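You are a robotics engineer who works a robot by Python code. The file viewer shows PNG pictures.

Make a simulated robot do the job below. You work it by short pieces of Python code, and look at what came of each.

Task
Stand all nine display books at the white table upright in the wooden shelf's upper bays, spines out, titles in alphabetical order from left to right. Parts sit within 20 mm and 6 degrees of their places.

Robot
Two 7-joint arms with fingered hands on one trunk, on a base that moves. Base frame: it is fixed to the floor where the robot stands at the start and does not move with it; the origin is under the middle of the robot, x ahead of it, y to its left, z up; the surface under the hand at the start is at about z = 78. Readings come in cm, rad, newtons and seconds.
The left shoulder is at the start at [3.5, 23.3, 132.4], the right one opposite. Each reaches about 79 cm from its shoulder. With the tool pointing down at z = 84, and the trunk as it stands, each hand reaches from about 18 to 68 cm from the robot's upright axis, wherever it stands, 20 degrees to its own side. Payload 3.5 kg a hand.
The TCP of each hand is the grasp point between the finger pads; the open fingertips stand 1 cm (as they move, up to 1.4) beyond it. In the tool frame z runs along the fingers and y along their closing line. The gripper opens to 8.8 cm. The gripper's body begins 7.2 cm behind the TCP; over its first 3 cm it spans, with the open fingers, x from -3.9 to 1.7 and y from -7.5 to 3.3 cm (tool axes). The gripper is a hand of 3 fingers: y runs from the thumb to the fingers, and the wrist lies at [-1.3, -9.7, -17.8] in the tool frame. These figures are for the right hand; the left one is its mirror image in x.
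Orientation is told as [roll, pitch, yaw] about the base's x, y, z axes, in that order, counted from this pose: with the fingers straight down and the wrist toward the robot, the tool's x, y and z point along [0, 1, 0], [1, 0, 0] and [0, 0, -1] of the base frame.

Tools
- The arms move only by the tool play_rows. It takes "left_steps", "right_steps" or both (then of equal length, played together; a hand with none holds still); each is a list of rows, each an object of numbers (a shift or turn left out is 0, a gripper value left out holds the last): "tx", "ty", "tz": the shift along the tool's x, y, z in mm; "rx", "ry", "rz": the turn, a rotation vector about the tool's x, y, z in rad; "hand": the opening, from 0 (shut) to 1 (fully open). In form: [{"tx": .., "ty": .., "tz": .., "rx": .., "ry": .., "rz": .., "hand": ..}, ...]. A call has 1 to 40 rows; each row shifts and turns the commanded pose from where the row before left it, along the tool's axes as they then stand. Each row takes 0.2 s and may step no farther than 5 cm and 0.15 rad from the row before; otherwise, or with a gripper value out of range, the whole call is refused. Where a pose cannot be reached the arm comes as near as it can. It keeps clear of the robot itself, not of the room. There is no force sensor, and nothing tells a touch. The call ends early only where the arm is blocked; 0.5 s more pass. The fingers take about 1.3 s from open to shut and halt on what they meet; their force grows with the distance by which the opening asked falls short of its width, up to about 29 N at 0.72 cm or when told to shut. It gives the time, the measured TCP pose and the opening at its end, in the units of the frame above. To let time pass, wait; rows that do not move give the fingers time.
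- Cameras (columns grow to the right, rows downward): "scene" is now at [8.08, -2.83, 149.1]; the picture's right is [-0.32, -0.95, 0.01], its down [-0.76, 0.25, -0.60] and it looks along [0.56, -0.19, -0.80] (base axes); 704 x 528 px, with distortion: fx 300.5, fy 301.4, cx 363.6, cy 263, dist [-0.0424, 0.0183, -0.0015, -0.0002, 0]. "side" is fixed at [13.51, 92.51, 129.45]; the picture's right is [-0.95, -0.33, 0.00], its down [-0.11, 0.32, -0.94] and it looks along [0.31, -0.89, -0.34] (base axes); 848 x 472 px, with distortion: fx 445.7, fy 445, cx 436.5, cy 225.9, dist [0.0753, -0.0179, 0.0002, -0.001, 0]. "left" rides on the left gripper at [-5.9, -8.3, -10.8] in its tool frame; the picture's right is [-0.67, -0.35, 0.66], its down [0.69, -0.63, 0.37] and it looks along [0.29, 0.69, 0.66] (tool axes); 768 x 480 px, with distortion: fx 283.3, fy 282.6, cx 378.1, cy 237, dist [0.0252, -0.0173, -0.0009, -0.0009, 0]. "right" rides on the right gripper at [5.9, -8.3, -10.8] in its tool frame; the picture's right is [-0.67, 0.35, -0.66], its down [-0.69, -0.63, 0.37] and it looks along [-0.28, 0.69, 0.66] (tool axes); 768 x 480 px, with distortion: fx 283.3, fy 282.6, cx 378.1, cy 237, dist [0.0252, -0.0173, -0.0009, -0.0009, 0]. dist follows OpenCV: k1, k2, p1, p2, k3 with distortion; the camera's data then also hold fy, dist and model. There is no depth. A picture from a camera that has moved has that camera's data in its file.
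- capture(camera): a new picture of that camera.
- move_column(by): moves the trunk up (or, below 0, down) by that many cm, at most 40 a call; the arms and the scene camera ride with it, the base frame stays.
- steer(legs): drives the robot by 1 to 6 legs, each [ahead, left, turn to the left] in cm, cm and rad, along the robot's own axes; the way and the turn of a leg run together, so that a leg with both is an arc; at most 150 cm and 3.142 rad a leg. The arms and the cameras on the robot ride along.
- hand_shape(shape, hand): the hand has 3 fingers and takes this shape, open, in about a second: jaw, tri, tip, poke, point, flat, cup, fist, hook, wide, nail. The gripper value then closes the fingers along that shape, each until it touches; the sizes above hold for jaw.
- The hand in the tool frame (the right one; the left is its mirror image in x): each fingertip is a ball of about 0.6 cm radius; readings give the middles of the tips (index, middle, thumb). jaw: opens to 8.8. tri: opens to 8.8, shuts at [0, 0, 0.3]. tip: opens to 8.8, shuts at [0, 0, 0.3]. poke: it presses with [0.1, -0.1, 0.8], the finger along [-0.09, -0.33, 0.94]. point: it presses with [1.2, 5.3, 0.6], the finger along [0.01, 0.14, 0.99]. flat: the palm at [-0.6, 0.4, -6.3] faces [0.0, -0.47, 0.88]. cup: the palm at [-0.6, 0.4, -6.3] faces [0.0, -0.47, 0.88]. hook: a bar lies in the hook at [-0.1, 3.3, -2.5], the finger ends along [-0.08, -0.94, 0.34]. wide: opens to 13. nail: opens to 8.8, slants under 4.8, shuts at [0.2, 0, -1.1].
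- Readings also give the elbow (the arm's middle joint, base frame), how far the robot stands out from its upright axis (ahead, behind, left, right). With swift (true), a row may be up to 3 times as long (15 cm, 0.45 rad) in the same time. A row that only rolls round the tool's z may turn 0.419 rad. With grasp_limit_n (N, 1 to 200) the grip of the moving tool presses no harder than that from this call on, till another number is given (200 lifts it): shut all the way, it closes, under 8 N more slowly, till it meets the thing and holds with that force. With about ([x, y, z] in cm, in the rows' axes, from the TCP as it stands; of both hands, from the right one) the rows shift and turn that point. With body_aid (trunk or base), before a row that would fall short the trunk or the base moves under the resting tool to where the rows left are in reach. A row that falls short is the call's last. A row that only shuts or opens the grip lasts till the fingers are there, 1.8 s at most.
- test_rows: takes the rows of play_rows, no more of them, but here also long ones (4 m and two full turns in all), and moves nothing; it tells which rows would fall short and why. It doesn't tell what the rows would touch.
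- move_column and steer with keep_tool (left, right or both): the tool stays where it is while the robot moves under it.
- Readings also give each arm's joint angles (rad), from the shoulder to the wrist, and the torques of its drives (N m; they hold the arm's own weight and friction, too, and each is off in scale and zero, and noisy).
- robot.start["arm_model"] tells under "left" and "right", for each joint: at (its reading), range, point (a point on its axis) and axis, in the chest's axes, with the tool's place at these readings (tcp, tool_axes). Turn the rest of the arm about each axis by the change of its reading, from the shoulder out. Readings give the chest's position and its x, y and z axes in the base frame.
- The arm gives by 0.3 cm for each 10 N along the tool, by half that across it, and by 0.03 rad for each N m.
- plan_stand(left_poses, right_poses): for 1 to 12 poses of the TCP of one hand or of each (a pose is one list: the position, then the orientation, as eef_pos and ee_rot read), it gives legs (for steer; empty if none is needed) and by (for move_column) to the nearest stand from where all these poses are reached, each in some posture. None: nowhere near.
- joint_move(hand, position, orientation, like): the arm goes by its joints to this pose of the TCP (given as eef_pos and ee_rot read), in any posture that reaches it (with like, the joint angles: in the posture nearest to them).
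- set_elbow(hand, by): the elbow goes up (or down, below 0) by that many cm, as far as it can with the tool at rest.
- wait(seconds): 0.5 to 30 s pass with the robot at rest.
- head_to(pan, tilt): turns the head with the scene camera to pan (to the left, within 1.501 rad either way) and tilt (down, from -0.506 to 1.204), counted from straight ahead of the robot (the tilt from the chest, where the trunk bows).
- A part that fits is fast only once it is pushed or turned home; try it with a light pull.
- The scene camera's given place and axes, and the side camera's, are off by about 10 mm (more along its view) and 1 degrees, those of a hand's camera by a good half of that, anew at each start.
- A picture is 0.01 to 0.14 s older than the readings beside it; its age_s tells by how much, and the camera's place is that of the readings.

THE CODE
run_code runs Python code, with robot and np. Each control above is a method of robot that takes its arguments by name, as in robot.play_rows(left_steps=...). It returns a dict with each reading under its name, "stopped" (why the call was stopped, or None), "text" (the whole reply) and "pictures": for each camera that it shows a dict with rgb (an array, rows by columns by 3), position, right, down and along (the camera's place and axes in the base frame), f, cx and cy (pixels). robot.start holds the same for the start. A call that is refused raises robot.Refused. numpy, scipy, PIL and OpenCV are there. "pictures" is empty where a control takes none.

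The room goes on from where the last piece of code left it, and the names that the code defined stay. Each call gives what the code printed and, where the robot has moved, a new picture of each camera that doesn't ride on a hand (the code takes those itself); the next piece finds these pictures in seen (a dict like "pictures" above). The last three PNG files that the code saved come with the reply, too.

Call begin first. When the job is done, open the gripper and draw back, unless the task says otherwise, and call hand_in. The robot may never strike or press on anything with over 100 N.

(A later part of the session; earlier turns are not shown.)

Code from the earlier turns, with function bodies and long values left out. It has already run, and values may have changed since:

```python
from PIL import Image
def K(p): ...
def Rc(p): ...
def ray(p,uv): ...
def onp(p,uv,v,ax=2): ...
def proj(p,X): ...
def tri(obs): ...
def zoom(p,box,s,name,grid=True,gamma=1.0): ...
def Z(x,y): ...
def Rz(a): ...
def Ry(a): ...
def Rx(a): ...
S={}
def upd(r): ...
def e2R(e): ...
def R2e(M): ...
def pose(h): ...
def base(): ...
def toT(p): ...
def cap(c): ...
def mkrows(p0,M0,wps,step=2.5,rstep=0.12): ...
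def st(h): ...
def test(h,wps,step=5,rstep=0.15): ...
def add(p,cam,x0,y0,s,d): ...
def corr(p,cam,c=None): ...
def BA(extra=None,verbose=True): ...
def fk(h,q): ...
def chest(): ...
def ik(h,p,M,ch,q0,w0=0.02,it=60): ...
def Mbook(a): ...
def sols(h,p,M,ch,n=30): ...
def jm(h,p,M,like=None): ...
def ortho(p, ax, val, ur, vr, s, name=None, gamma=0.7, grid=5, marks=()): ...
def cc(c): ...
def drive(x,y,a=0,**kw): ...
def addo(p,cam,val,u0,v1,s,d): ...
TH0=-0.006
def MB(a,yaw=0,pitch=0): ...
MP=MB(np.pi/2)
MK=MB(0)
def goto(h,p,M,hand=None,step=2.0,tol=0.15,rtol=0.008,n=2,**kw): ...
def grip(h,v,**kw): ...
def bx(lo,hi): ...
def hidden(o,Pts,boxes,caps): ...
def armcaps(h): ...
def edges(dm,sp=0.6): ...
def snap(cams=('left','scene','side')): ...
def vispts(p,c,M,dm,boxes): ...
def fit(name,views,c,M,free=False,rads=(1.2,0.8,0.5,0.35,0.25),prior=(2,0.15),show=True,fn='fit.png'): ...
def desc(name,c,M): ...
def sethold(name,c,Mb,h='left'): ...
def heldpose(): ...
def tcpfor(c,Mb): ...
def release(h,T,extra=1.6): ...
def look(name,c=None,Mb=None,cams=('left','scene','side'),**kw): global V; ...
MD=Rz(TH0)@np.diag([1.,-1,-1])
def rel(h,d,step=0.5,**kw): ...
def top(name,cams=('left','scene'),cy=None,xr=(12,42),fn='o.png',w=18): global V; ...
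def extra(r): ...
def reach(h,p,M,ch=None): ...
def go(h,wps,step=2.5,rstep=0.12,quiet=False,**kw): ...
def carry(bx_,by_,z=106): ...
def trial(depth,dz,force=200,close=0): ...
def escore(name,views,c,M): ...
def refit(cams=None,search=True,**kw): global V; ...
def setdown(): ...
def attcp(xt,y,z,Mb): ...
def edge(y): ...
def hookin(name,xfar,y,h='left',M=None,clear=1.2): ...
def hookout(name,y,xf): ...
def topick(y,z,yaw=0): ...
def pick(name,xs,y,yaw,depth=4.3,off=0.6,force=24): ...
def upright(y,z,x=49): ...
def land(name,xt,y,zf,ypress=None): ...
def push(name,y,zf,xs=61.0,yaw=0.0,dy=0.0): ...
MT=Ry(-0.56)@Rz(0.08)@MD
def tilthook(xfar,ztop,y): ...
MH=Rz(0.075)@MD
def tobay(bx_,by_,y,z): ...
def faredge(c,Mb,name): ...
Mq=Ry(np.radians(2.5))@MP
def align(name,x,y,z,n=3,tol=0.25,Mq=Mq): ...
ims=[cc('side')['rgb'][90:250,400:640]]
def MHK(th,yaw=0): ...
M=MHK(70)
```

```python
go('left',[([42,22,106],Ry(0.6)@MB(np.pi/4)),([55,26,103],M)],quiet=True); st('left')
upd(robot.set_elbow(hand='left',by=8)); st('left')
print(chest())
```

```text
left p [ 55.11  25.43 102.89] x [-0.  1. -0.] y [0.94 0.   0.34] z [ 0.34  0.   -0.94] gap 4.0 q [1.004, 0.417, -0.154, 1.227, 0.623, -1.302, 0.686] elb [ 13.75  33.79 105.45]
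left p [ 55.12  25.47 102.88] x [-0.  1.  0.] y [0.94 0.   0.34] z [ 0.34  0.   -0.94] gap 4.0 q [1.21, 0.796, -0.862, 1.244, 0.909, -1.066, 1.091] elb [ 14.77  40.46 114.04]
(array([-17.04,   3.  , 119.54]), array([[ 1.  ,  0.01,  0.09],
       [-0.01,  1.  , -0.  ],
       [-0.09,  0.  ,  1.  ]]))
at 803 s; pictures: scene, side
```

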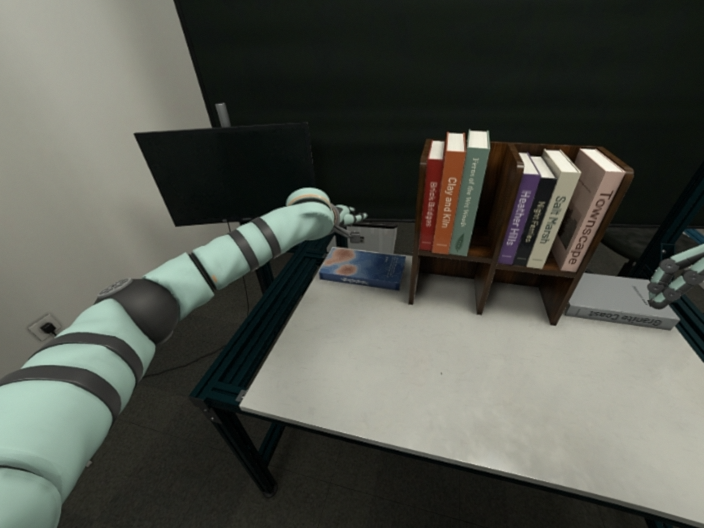

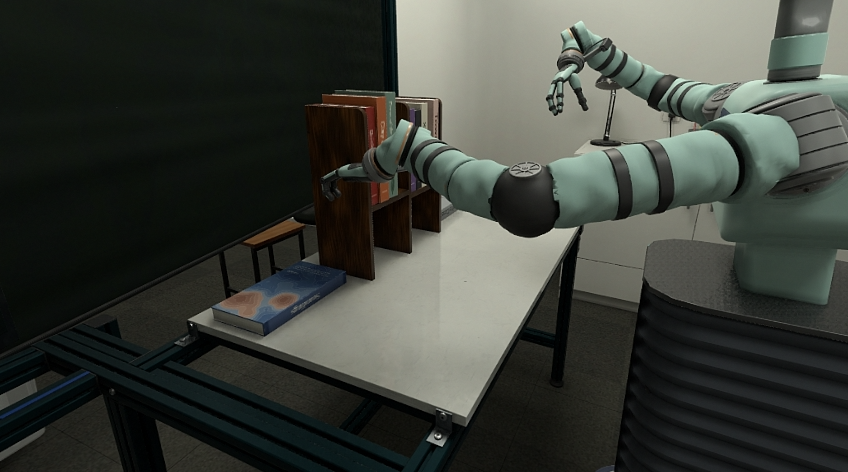

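```python
r=upd(robot.move_column(by=-15)); print(r['stopped']); st('left'); st('right'); print(chest(),base(),S['stands out'])
def shoulder(h):
    c,C=chest(); pp,MM,pts,axs=fk(h,np.array(S[h+'_joint angles'])); return c+C@pts[1]
print(shoulder('left'))
c,C=chest()
for th in (66,70,75):
  for bx in (-3,-2,-1):
    M=MHK(th); p=np.array([82.6,26,79.9])-M@np.array([-0.68,2.8,-1.3])
    q,e,el=ik('left',p,M,(c+[bx-base()[0],0,0],C),S['left_joint angles'],it=150); print(th,bx,p,q,round(e,3),el)
```

```text
None
left p [55.09 25.7  88.16] x [-0.  1.  0.] y [ 0.94 -0.    0.34] z [ 0.34  0.   -0.94] gap 4.0 q [1.115, 0.757, -0.375, 1.595, 0.859, -1.461, 1.051] elb [17.76 41.11 89.91]
right p [ 24.76 -21.45  99.48] x [-0.69  0.48  0.54] y [ 0.53  0.85 -0.07] z [-0.49  0.23 -0.84] gap 8.03 q [0.958, 1.312, -0.084, 1.881, 2.864, -2.007, 0.756] elb [  8.51 -47.34  99.07]
(array([-11.07,   3.03, 103.35]), array([[ 0.96,  0.01,  0.29],
       [-0.01,  1.  , -0.  ],
       [-0.29,  0.  ,  0.96]])) [-16.99   2.7   -0.  ] [77.1, 23.8, 46.1, 57.7]
[ -5.26  26.85 102.84]
66 -3 [80.57 26.68 77.57] [ 1.33  0.53 -0.54  0.7   0.59 -0.65  0.66] 0.0 [36.28 33.08 91.78]
66 -2 [80.57 26.68 77.57] [ 1.27  0.55 -0.53  0.82  0.57 -0.71  0.72] 0.0 [36.48 34.32 90.72]
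66 -1 [80.57 26.68 77.57] [ 1.23  0.57 -0.51  0.92  0.56 -0.77  0.77] 0.002 [36.7  35.37 89.81]
70 -3 [80.41 26.68 77.72] [ 1.37  0.52 -0.54  0.64  0.7  -0.72  0.59] 0.0 [36.89 32.37 92.93]
70 -2 [80.41 26.68 77.72] [ 1.32  0.55 -0.53  0.77  0.68 -0.78  0.66] 0.0 [37.1  33.76 91.76]
70 -1 [80.41 26.68 77.72] [ 1.27  0.57 -0.51  0.88  0.66 -0.84  0.72] 0.002 [37.33 34.92 90.78]
75 -3 [80.23 26.68 77.92] [ 1.44  0.49 -0.53  0.53  0.81 -0.79  0.5 ] 0.002 [37.75 30.99 94.71]
75 -2 [80.23 26.68 77.92] [ 1.38  0.53 -0.52  0.68  0.79 -0.86  0.59] 0.0 [37.94 32.72 93.27]
75 -1 [80.23 26.68 77.92] [ 1.32  0.56 -0.51  0.8   0.78 -0.92  0.66] 0.0 [38.2  34.04 92.17]
at 806 s; pictures: scene, side
```

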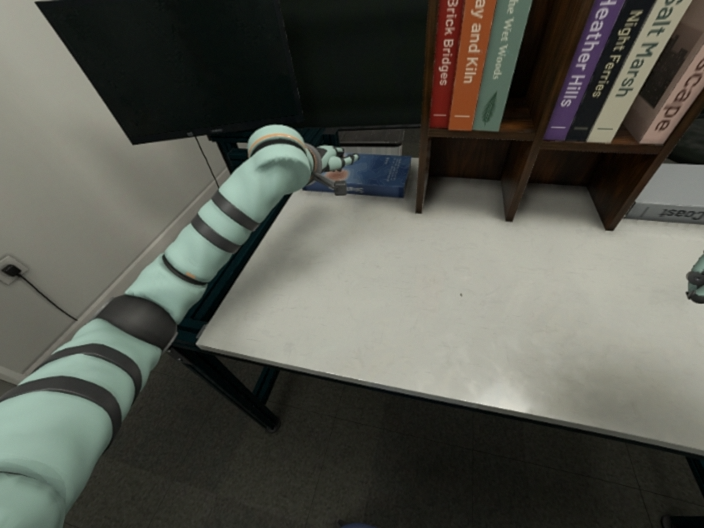

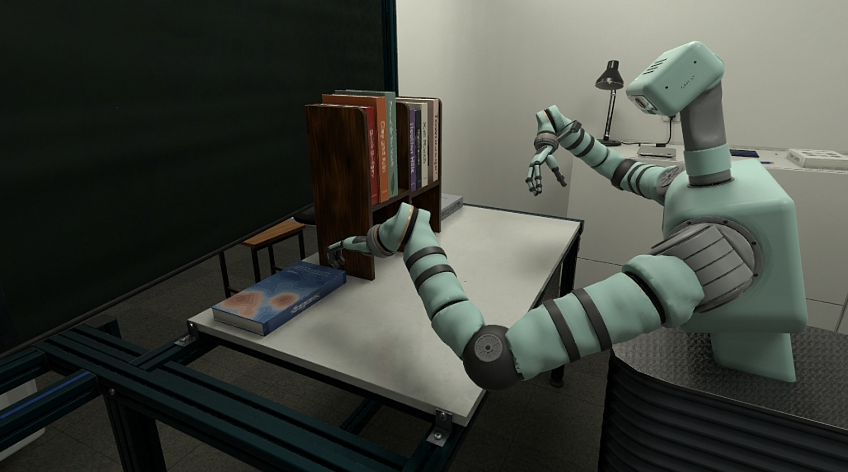

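```python
M=MHK(70)
upd(robot.set_elbow(hand='left',by=8))
goto('left',[64.5,26.2,87],M,n=1)
upd(robot.head_to(pan=0.25,tilt=0.3))
drive(-2.3,2.8); st('left'); print(S['left_fingertips'])
V=snap(('left','scene','side'))
Image.fromarray(V[0]['rgb']).save('a.png')
ortho(V[0],2,81.05,(44,8),(62,92),22,'b.png')
```

```text
left at [64.58 26.27 87.07] err [0.08 0.07 0.07] rot err deg [-0.05  0.12  0.04] gap 4.0 q [1.494, 0.798, -0.89, 1.016, 0.983, -0.951, 0.932] elbz 98.68
base [-2.66  3.19 -0.  ]
left p [79.39 26.63 87.1 ] x [-0.  1.  0.] y [0.94 0.   0.34] z [ 0.34  0.   -0.94] gap 4.0 q [1.492, 0.798, -0.89, 1.016, 0.979, -0.948, 0.934] elb [36.95 38.45 98.82]
[[-0.71, 2.79, -1.38], [0.75, 3.09, -0.75], [-4.1, 4.03, -3.54]]
at 812 s; pictures: scene, side, a.png, b.png
```

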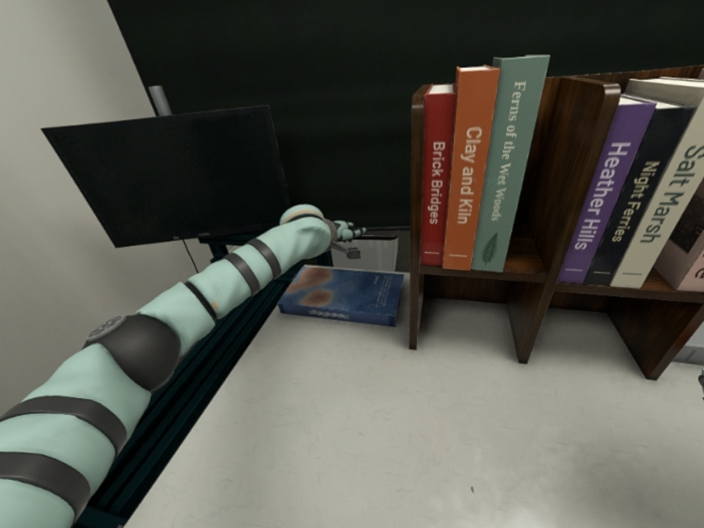

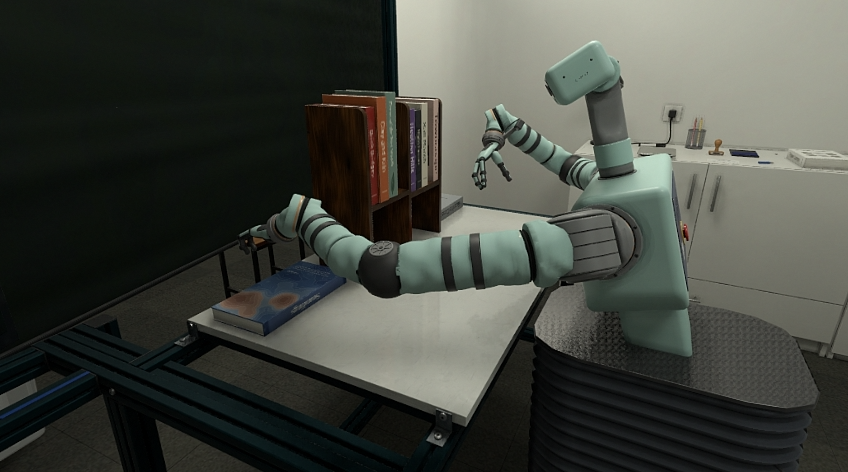

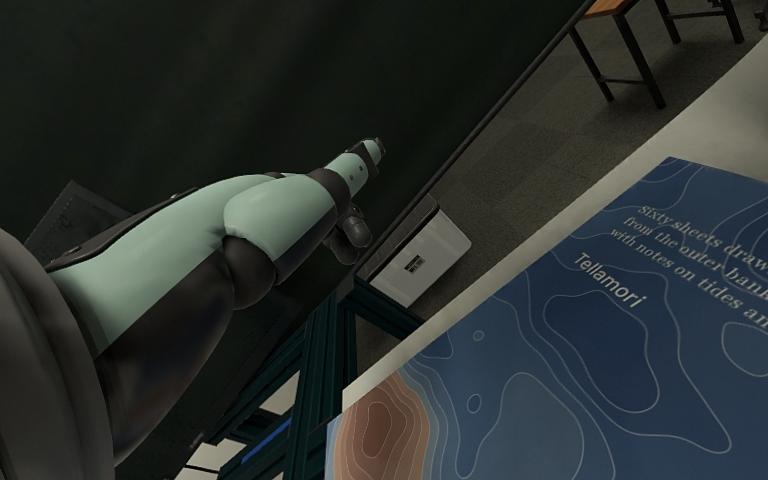

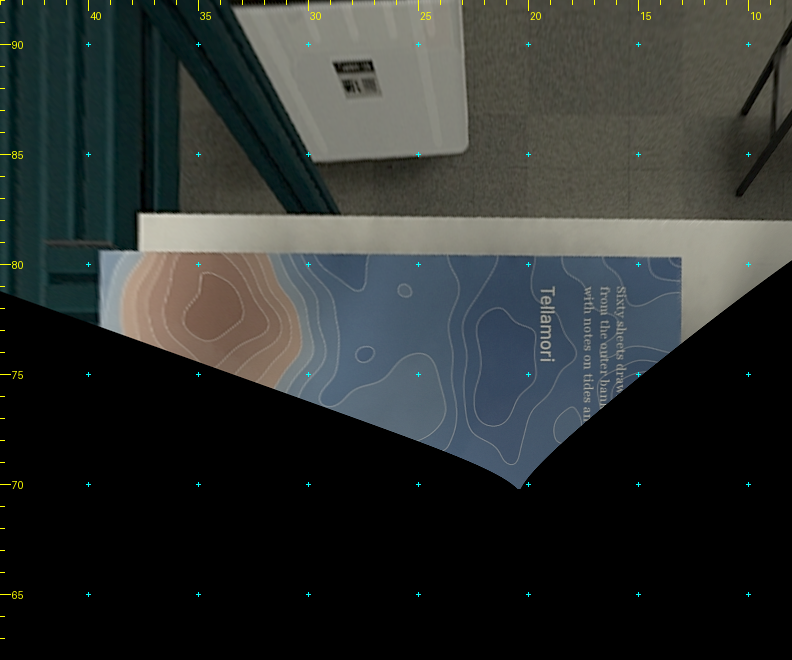

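```python
goto('left',[80.1,26.8,84],M,step=1,n=1)
goto('left',[80.1,26.8,80.5],M,step=0.8,n=1)
goto('left',[80.1,26.8,77.75],M,step=0.6,n=1)
print(S['left_fingertips'],S['left_joint torques'])
V=snap(('left','scene','side'))
Image.fromarray(V[0]['rgb']).save('a.png')
zoom(V[2],(180,220,400,360),5,'b.png',gamma=.7)
```

```text
left at [80.24 26.8  83.94] err [ 0.14 -0.   -0.06] rot err deg [-0.05  0.06 -0.02] gap 4.0 q [1.473, 0.744, -0.899, 0.909, 0.942, -0.85, 0.878] elbz 97.51
left at [80.09 26.84 80.59] err [-0.01  0.04  0.09] rot err deg [ 0.05  0.   -0.04] gap 4.0 q [1.431, 0.71, -0.906, 0.871, 0.88, -0.778, 0.881] elbz 95.7
left at [80.05 26.79 77.85] err [-0.05 -0.01  0.1 ] rot err deg [-0.    0.    0.06] gap 4.0 q [1.403, 0.675, -0.913, 0.819, 0.831, -0.71, 0.874] elbz 94.64
[[-0.71, 2.79, -1.38], [0.75, 3.09, -0.75], [-4.1, 4.03, -3.54]] [15.42, 5.0, 3.86, 3.02, -0.16, 0.2, 0.13]
at 817 s; pictures: scene, side, a.png, b.png
```

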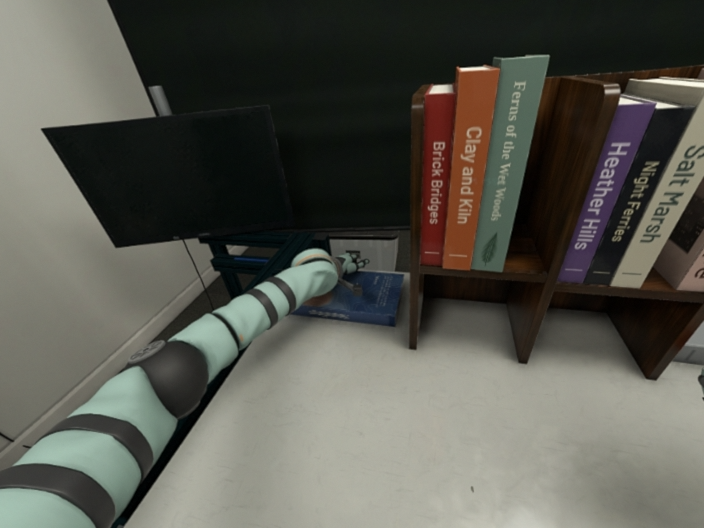

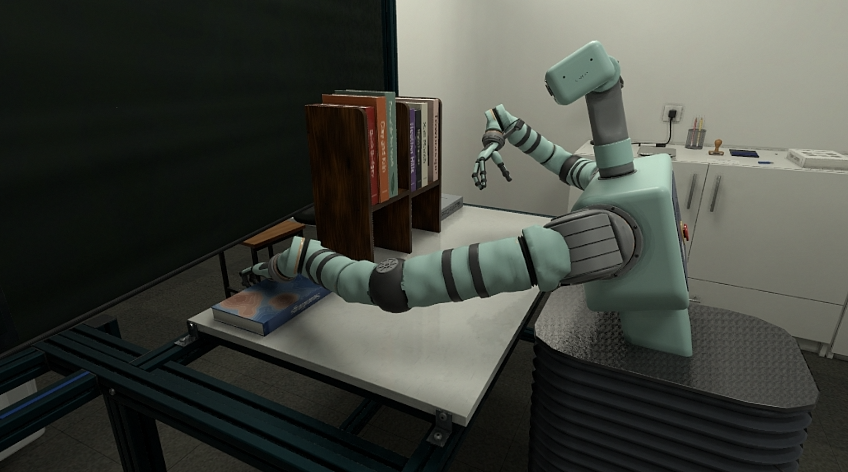

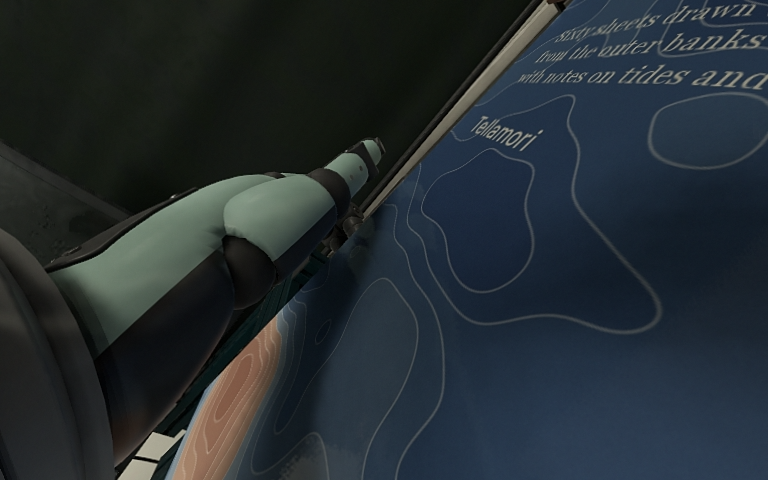

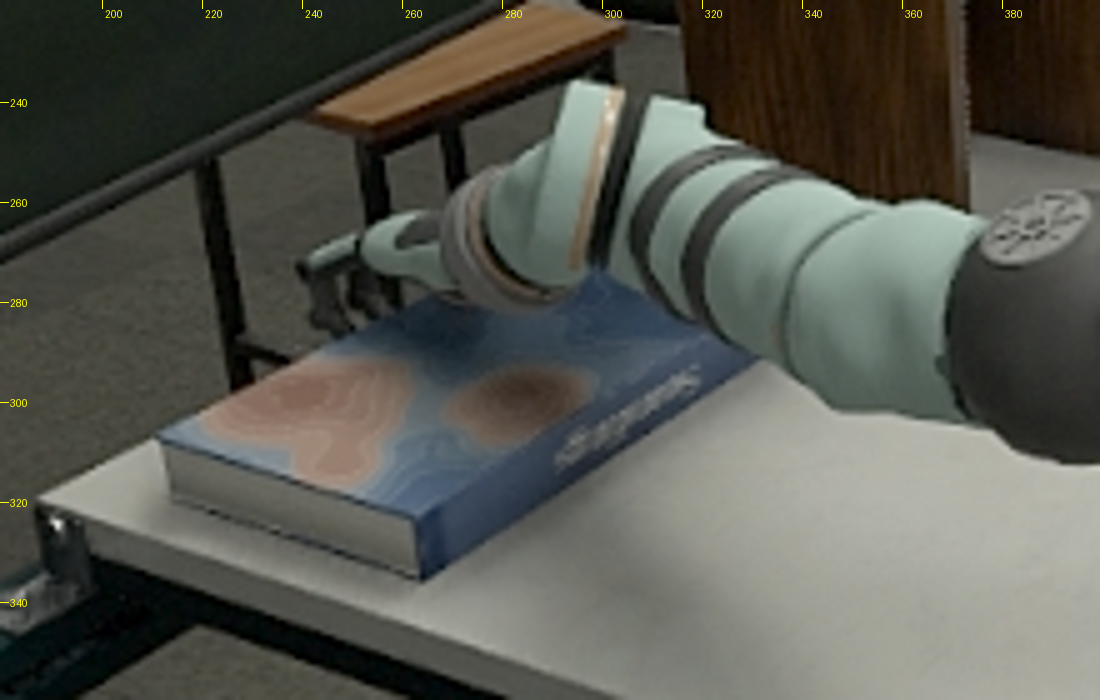

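```python
go('left',[([79.8,26.8,77.6],M),([73,26.8,77.6],M)],step=0.4,quiet=True); st('left')
print(S['left_fingertips'],S['left_joint torques'])
V=snap(('left','scene','side'))
ortho(V[2],2,81.05,(44,8),(50,86),22,'b.png')
ortho(V[0],2,81.05,(44,8),(50,86),22,'a.png')
```

```text
left p [73.12 27.   77.4 ] x [-0.  1.  0.] y [0.94 0.   0.34] z [ 0.34  0.   -0.94] gap 4.02 q [1.206, 0.88, -0.862, 1.351, 0.712, -0.953, 1.206] elb [32.89 43.04 92.77]
[[-0.71, 2.79, -1.38], [0.75, 3.09, -0.75], [-4.1, 4.03, -3.54]] [13.78, 4.69, 5.19, 2.54, -0.18, 0.14, 0.06]
at 821 s; pictures: scene, side, b.png, a.png
```

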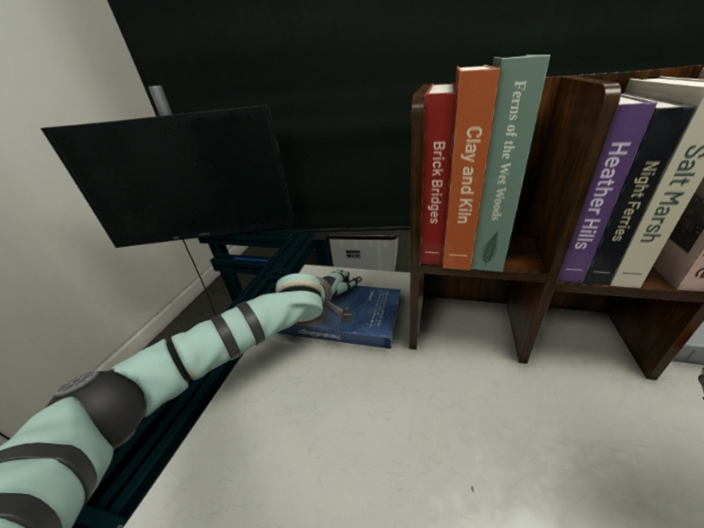

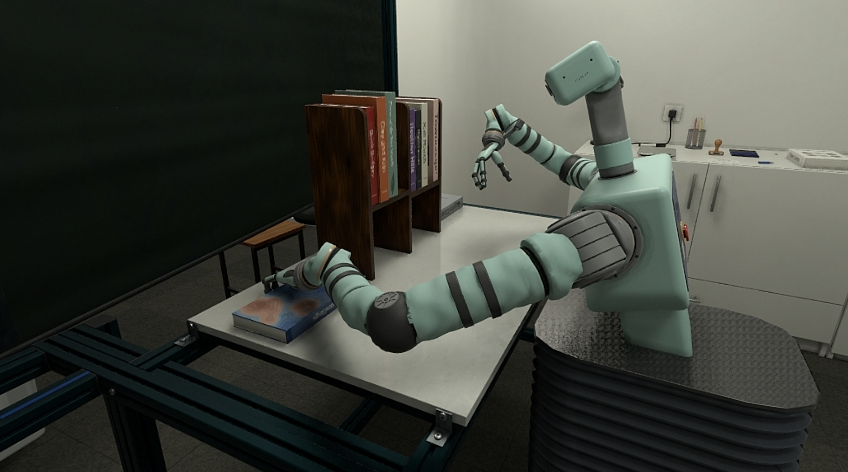

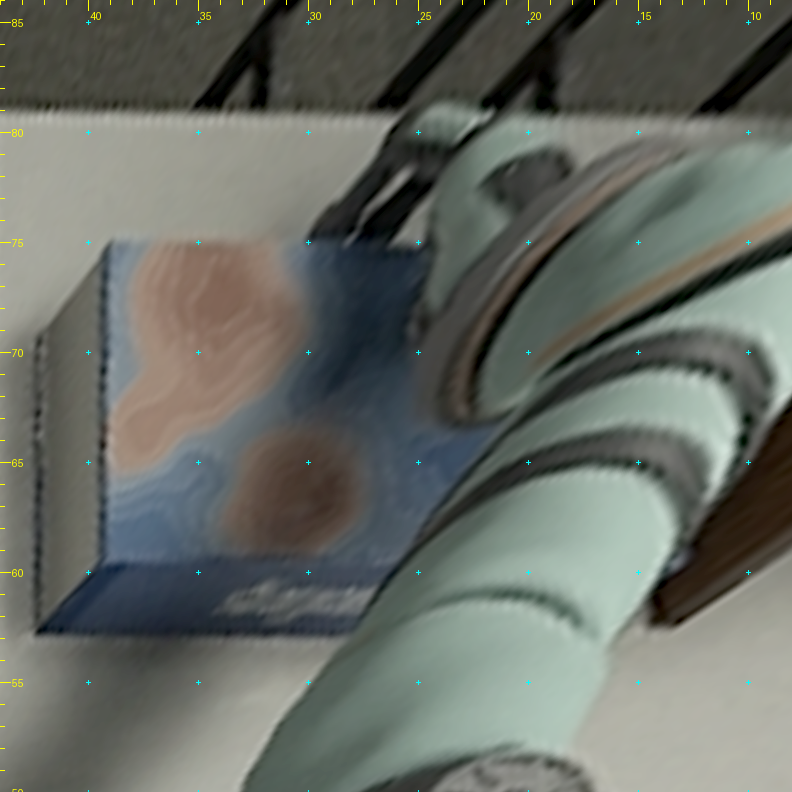

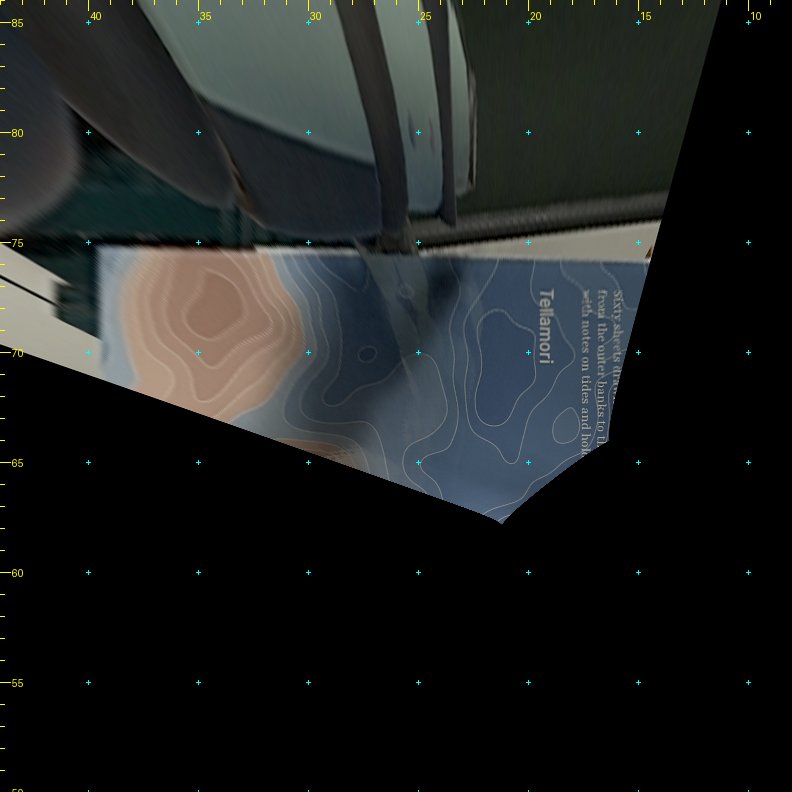

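```python
go('left',[([72,27.3,77.6],M)],step=0.4,quiet=True)
b=base(); drive(b[0]-10,b[1]); st('left'); print(S['left_fingertips'],S['left_joint torques'])
V=snap(('left','scene','side'))
Image.fromarray(np.hstack([np.array(ortho(v,2,81.05,(44,8),(40,72),16)) for v in V])).save('a.png')
```

```text
base [-12.09   3.2   -0.01]
left p [62.12 27.02 77.58] x [0. 1. 0.] y [ 0.94 -0.    0.34] z [ 0.34 -0.   -0.94] gap 3.98 q [1.176, 0.908, -0.848, 1.417, 0.709, -0.984, 1.237] elb [22.66 43.9  92.72]
[[-0.66, 2.72, -1.38], [0.75, 3.09, -0.75], [-4.1, 4.03, -3.54]] [13.42, 4.7, 5.06, 2.51, -0.27, 0.18, 0.05]
at 825 s; pictures: scene, side, a.png
```

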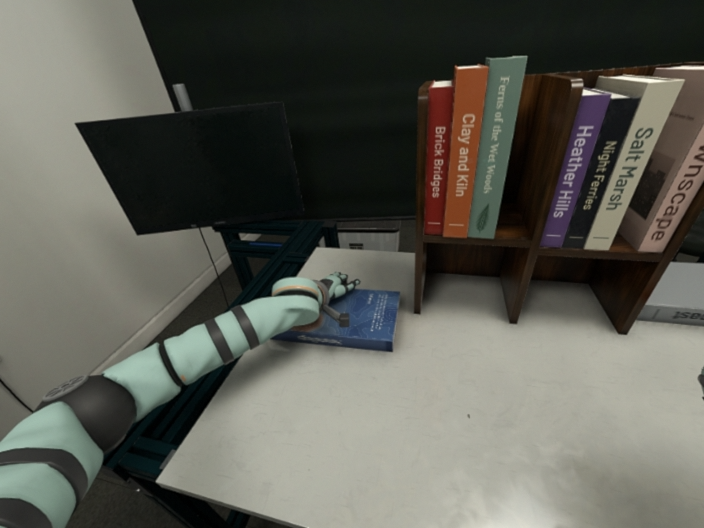

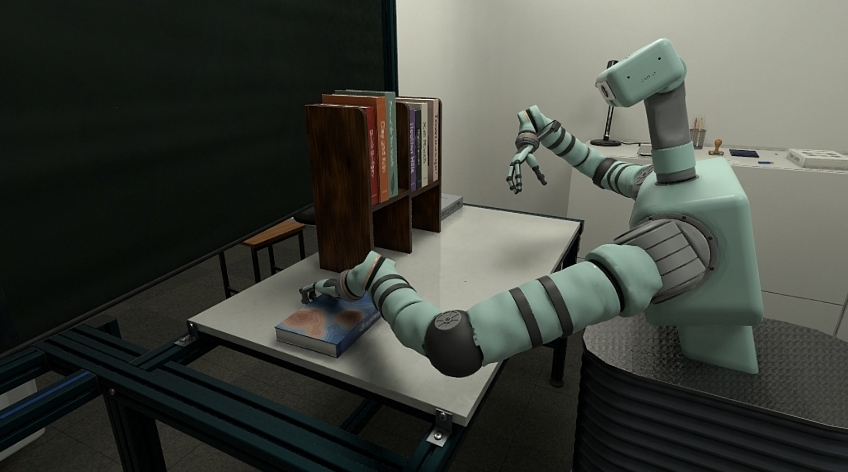

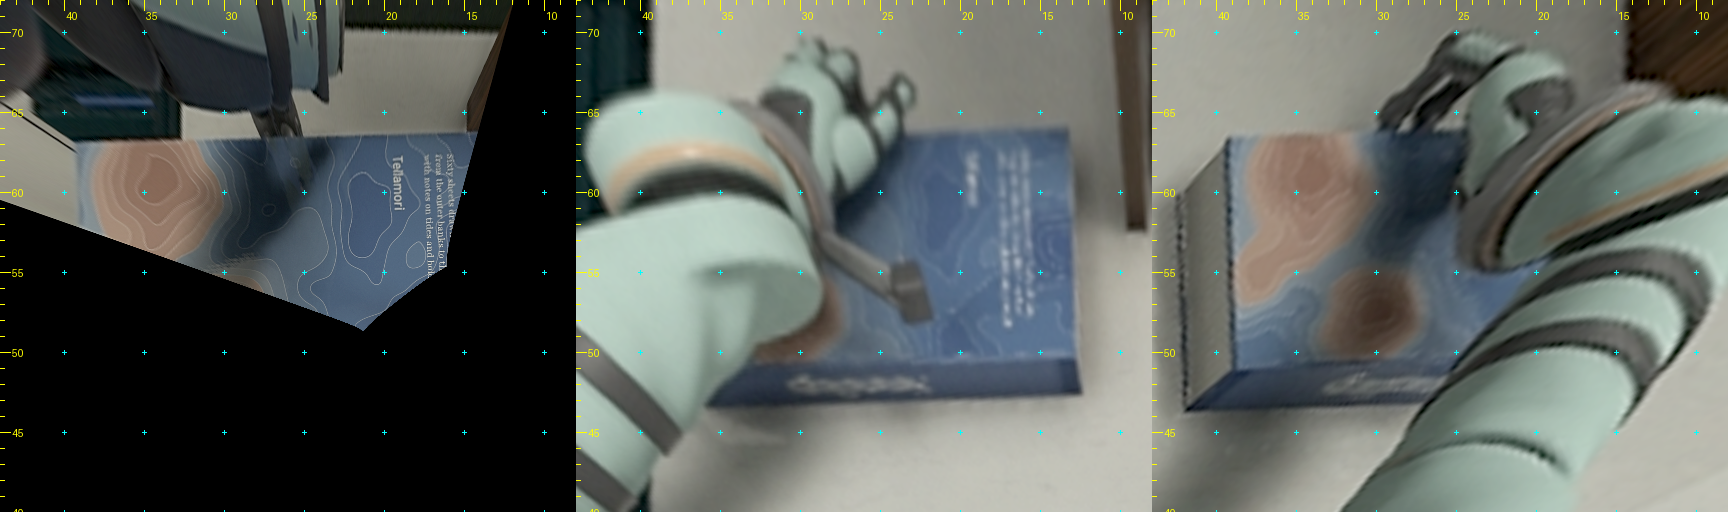

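```python
go('left',[([61.3,26.6,77.6],M)],step=0.4,quiet=True)
b=base(); drive(b[0]-10,b[1]); st('left')
V1=snap(('left','scene','side'))
Image.fromarray(np.hstack([np.array(ortho(v,2,81.05,(44,8),(30,62),16)) for v in V1])).save('a.png')
```

```text
base [-22.3    3.04   0.01]
left p [51.14 26.81 77.57] x [-0.01  1.   -0.  ] y [0.94 0.01 0.34] z [ 0.34 -0.   -0.94] gap 4.01 q [1.159, 0.916, -0.84, 1.468, 0.7, -1.019, 1.269] elb [11.82 44.47 92.37]
at 830 s; pictures: scene, side, a.png
```

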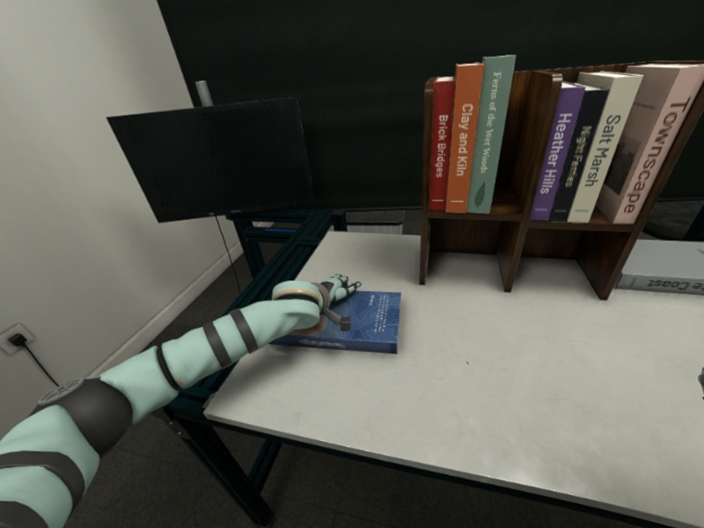

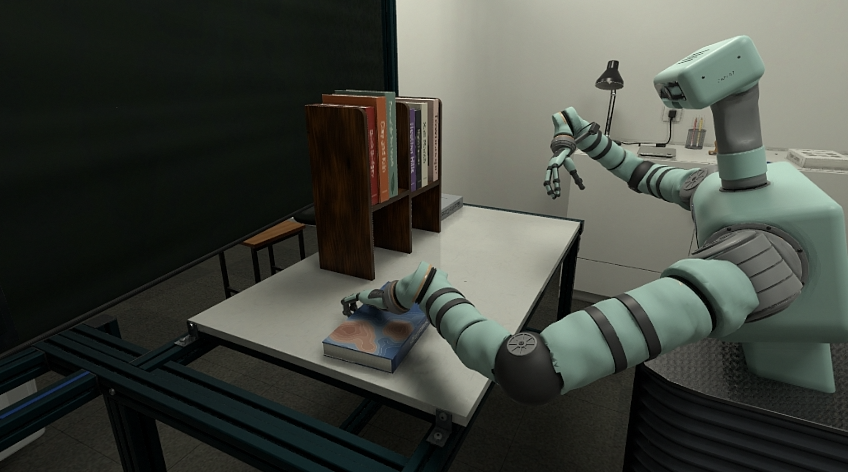

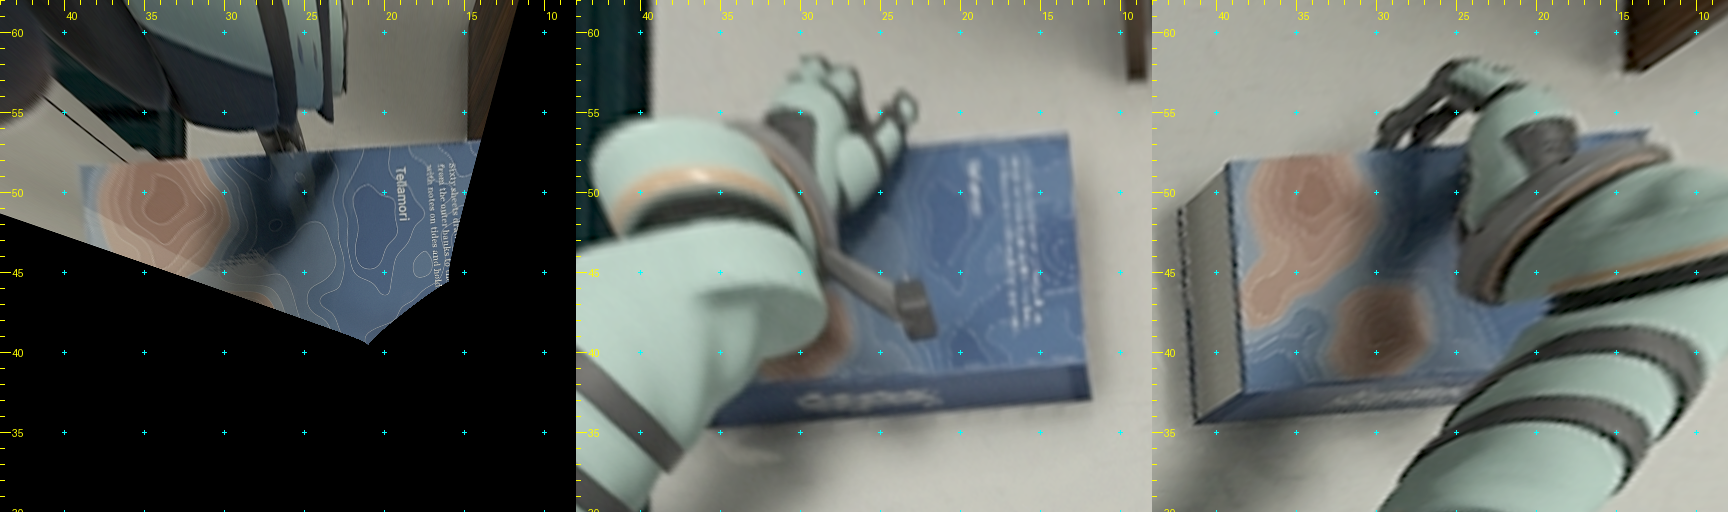

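```python
go('left',[([52.0,26.8,77.7],M),([52.0,25.3,77.7],M),([50.5,25.3,77.6],M)],step=0.4,quiet=True)
b=base(); drive(b[0]-9,b[1]); st('left')
V1=snap(('left','scene','side'))
Image.fromarray(np.hstack([np.array(ortho(v,2,81.05,(44,8),(20,52),16)) for v in V1])).save('a.png')
rel('left',[1.6,0,0],step=0.5,quiet=True); rel('left',[0,0,5],step=1,quiet=True); rel('left',[0,0,12],step=2,quiet=True); st('left')
```

```text
base [-31.44   3.18  -0.01]
left p [41.53 24.94 77.7 ] x [ 0.01  1.   -0.  ] y [ 0.94 -0.01  0.34] z [ 0.34 -0.   -0.94] gap 3.97 q [1.155, 0.894, -0.831, 1.499, 0.691, -1.066, 1.292] elb [ 3.26 44.06 92.02]
left p [43.33 24.95 94.67] x [0.01 1.   0.  ] y [ 0.94 -0.01  0.34] z [ 0.34 -0.   -0.94] gap 4.02 q [1.449, 0.97, -0.75, 1.487, 1.094, -1.347, 1.18] elb [  5.77  43.29 100.49]
at 841 s; pictures: scene, side, a.png
```

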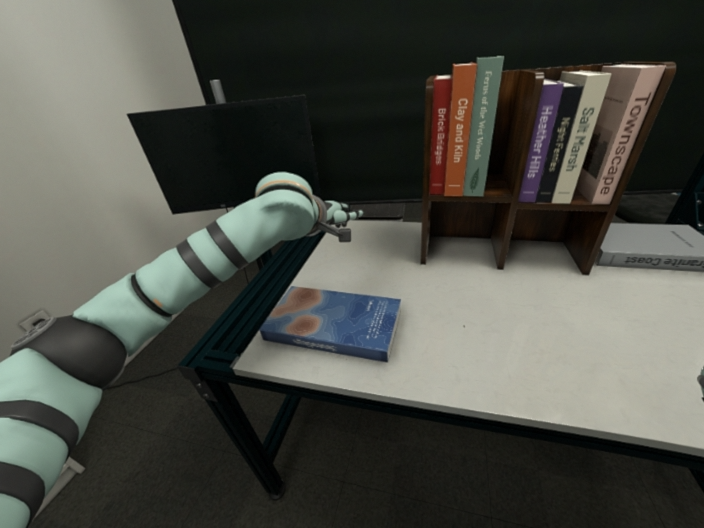

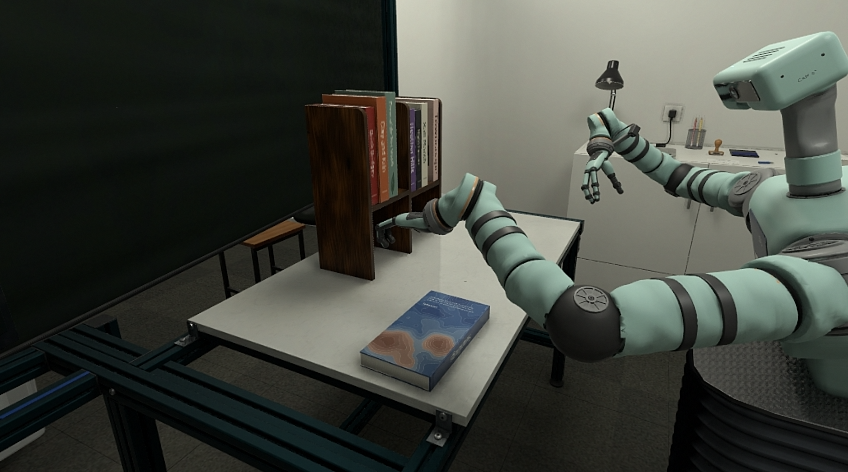

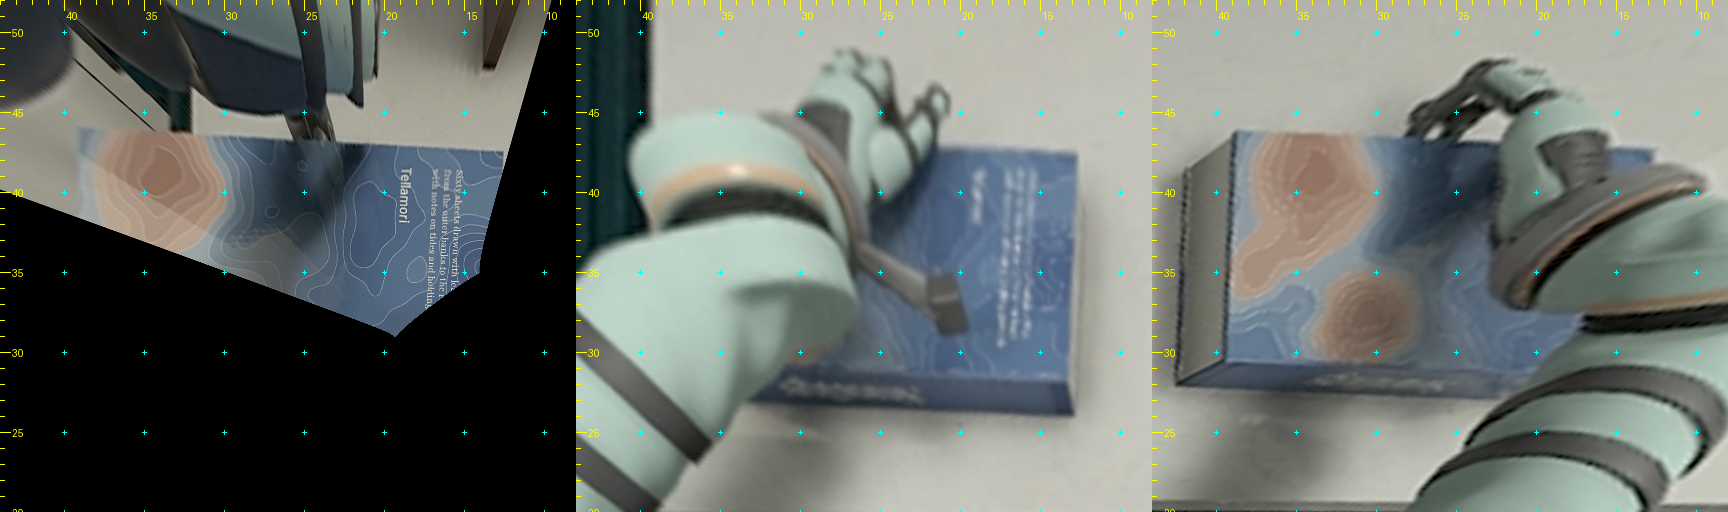

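```python
qL=np.array(S['left_joint angles']); c,C=chest()
for h in('left','right'):
    pp,MM,pts,axs=fk(h,qL); print(h,c+C@pp,(C@MM).round(2).tolist())
b=base()
go('left',[([b[0]+58,b[1]+58,102],MHK(70,0.65))],step=3,quiet=True); st('left'); print(S['stands out'])
upd(robot.head_to(pan=-0.6,tilt=0.3))
Image.fromarray(cc('scene')['rgb']).save('a.png')
```

```text
left [43.12 25.02 94.99] [[0.01, 0.94, 0.34], [1.0, -0.01, -0.0], [-0.0, 0.34, -0.94]]
right [ 42.87 -19.12  95.02] [[0.0, 0.94, 0.34], [1.0, -0.0, -0.0], [0.0, 0.34, -0.94]]
left p [ 26.23  60.67 101.92] x [-0.6  0.8 -0. ] y [0.75 0.57 0.34] z [ 0.27  0.2  -0.94] gap 4.02 q [0.969, 1.941, -0.578, 1.676, 1.422, -1.175, 1.382] elb [-15.38  55.   113.16]
[62.9, 26.1, 62.1, 57.6]
at 847 s; pictures: scene, side, a.png
```

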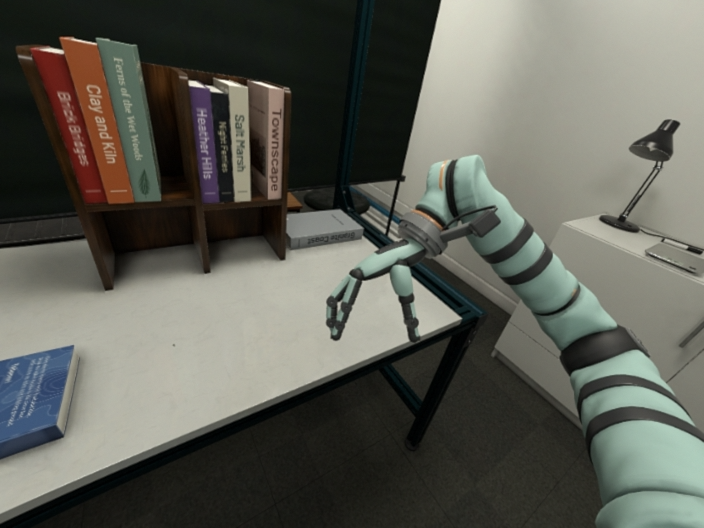

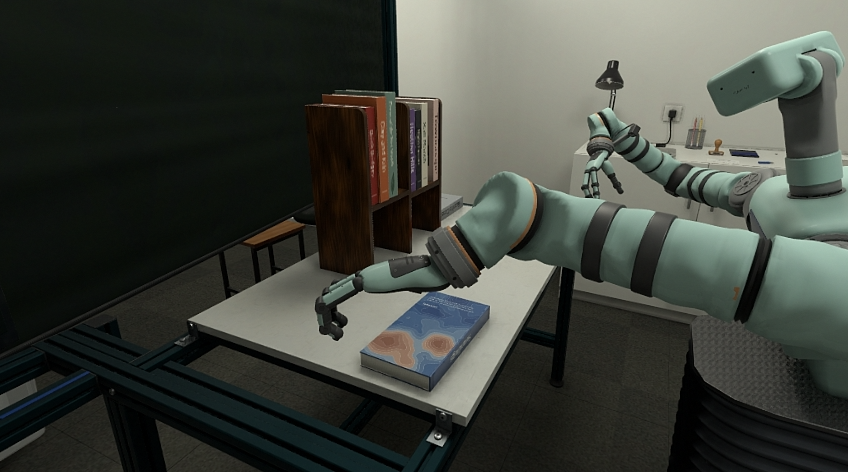

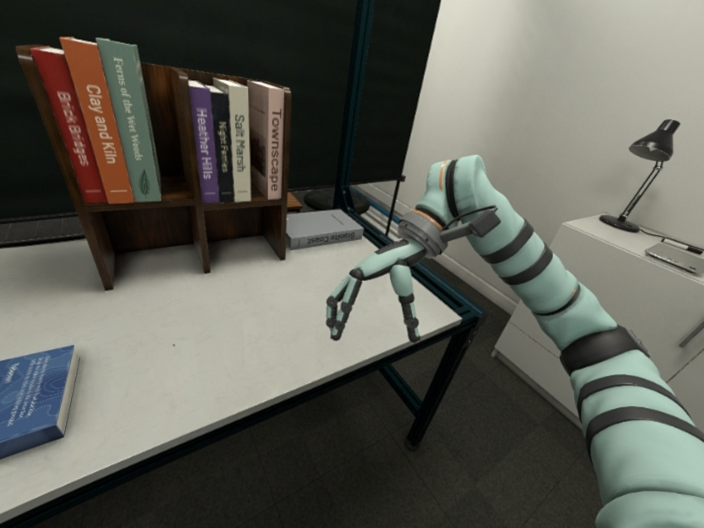

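```python
upd(robot.hand_shape(shape='hook',hand='right')); print(S['right_fingertips'])
M=MHK(70); b=base()
q,e,el=ik('right',[b[0]+69,b[1]-23,98],M,chest(),qL,it=150); print(q,e,el)
jm('right',[b[0]+69,b[1]-23,98],M,like=q)
print(S['right_fingertips'])
```

```text
[[0.56, 2.8, -1.43], [-0.89, 3.17, -0.68], [4.05, 4.12, -3.46]]
[ 1.42  1.11 -0.7   1.74  1.21 -1.5   1.31] 0.0004530852421104793 [  3.34 -40.27 101.67]
right p [ 37.55 -19.77  97.91] x [-0.  1.  0.] y [0.94 0.   0.34] z [ 0.34  0.   -0.94] gap 3.99 q [1.403, 1.094, -0.661, 1.738, 1.213, -1.524, 1.307] elb [  3.41 -40.33 101.03]
[[0.56, 2.8, -1.43], [-0.88, 2.99, -0.83], [4.13, 4.02, -3.52]]
at 851 s; pictures: scene, side
```

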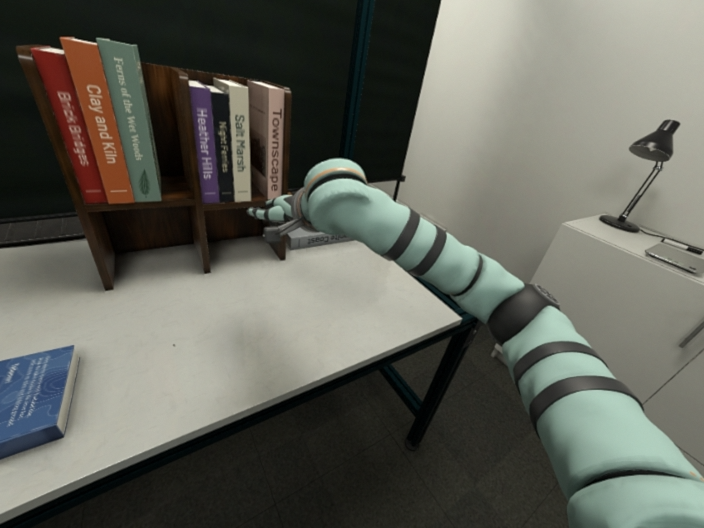

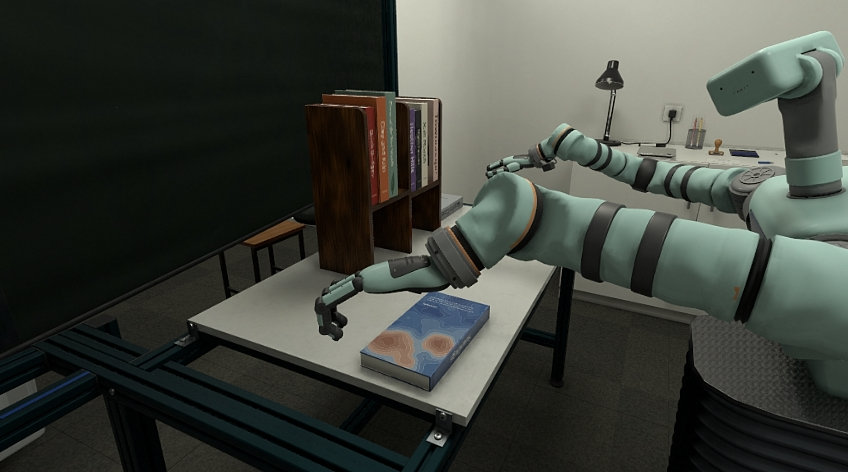

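```python
drive(-30,-23.3)
upd(robot.head_to(pan=-0.25,tilt=0.3))
b=base(); goto('right',[b[0]+81,-46.7,88.5],M,n=1)
drive(-14,-23.3); st('right'); st('left')
V=snap(('right','scene'))
Image.fromarray(V[0]['rgb']).save('a.png')
```

```text
base [-29.99 -23.29   0.  ]
right at [ 50.79 -46.64  88.39] err [-0.22  0.06 -0.11] rot err deg [-0.11 -0.17 -0.1 ] gap 3.99 q [1.433, 0.798, -0.744, 1.112, 0.944, -1.063, 0.93] elbz 97.5
base [-13.29 -23.51   0.  ]
right p [ 67.15 -46.63  88.5 ] x [ 0.  1. -0.] y [0.94 0.   0.35] z [ 0.35 -0.   -0.94] gap 3.99 q [1.433, 0.798, -0.744, 1.115, 0.946, -1.065, 0.932] elb [ 25.52 -59.48  97.59]
left p [ 43.77  34.52 102.04] x [-0.61  0.79 -0.  ] y [0.75 0.57 0.34] z [ 0.27  0.2  -0.94] gap 4.02 q [0.965, 1.951, -0.579, 1.681, 1.424, -1.169, 1.384] elb [  1.76  28.53 113.25]
at 860 s; pictures: scene, side, a.png
```

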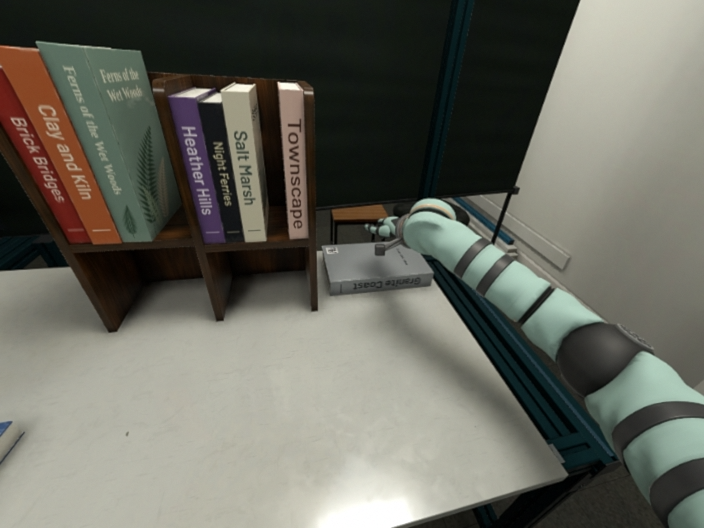

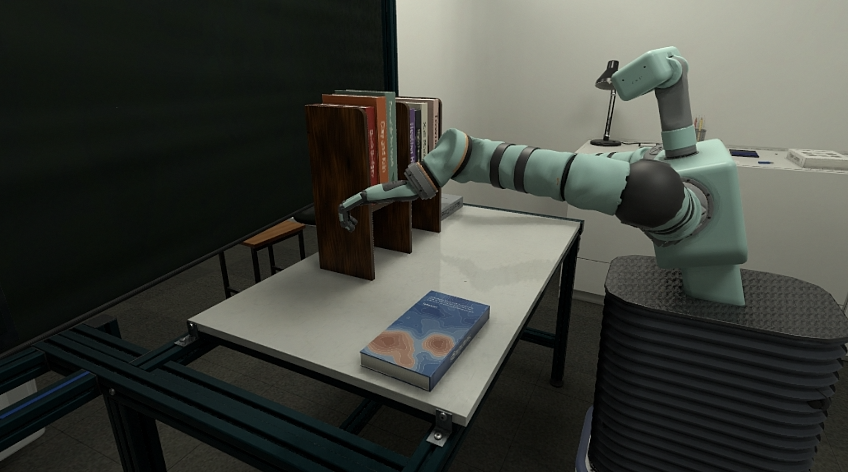

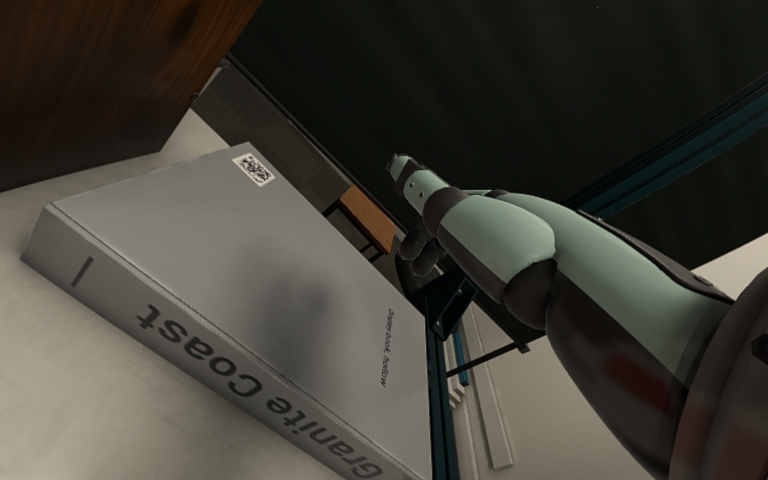

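```python
V0=V
drive(-2.5,-23.4); st('right')
V=snap(('right','scene'))
Image.fromarray(np.hstack([np.array(ortho(v,2,82.15,(-28,-64),(58,90),17)) for v in V0[:1]+V])).save('a.png')
```

```text
base [ -2.8  -22.9    0.01]
right p [ 77.72 -46.75  88.4 ] x [ 0.  1. -0.] y [ 0.94 -0.    0.35] z [ 0.35 -0.   -0.94] gap 3.99 q [1.433, 0.798, -0.744, 1.115, 0.946, -1.065, 0.932] elb [ 36.13 -59.51  97.47]
at 862 s; pictures: scene, side, a.png
```

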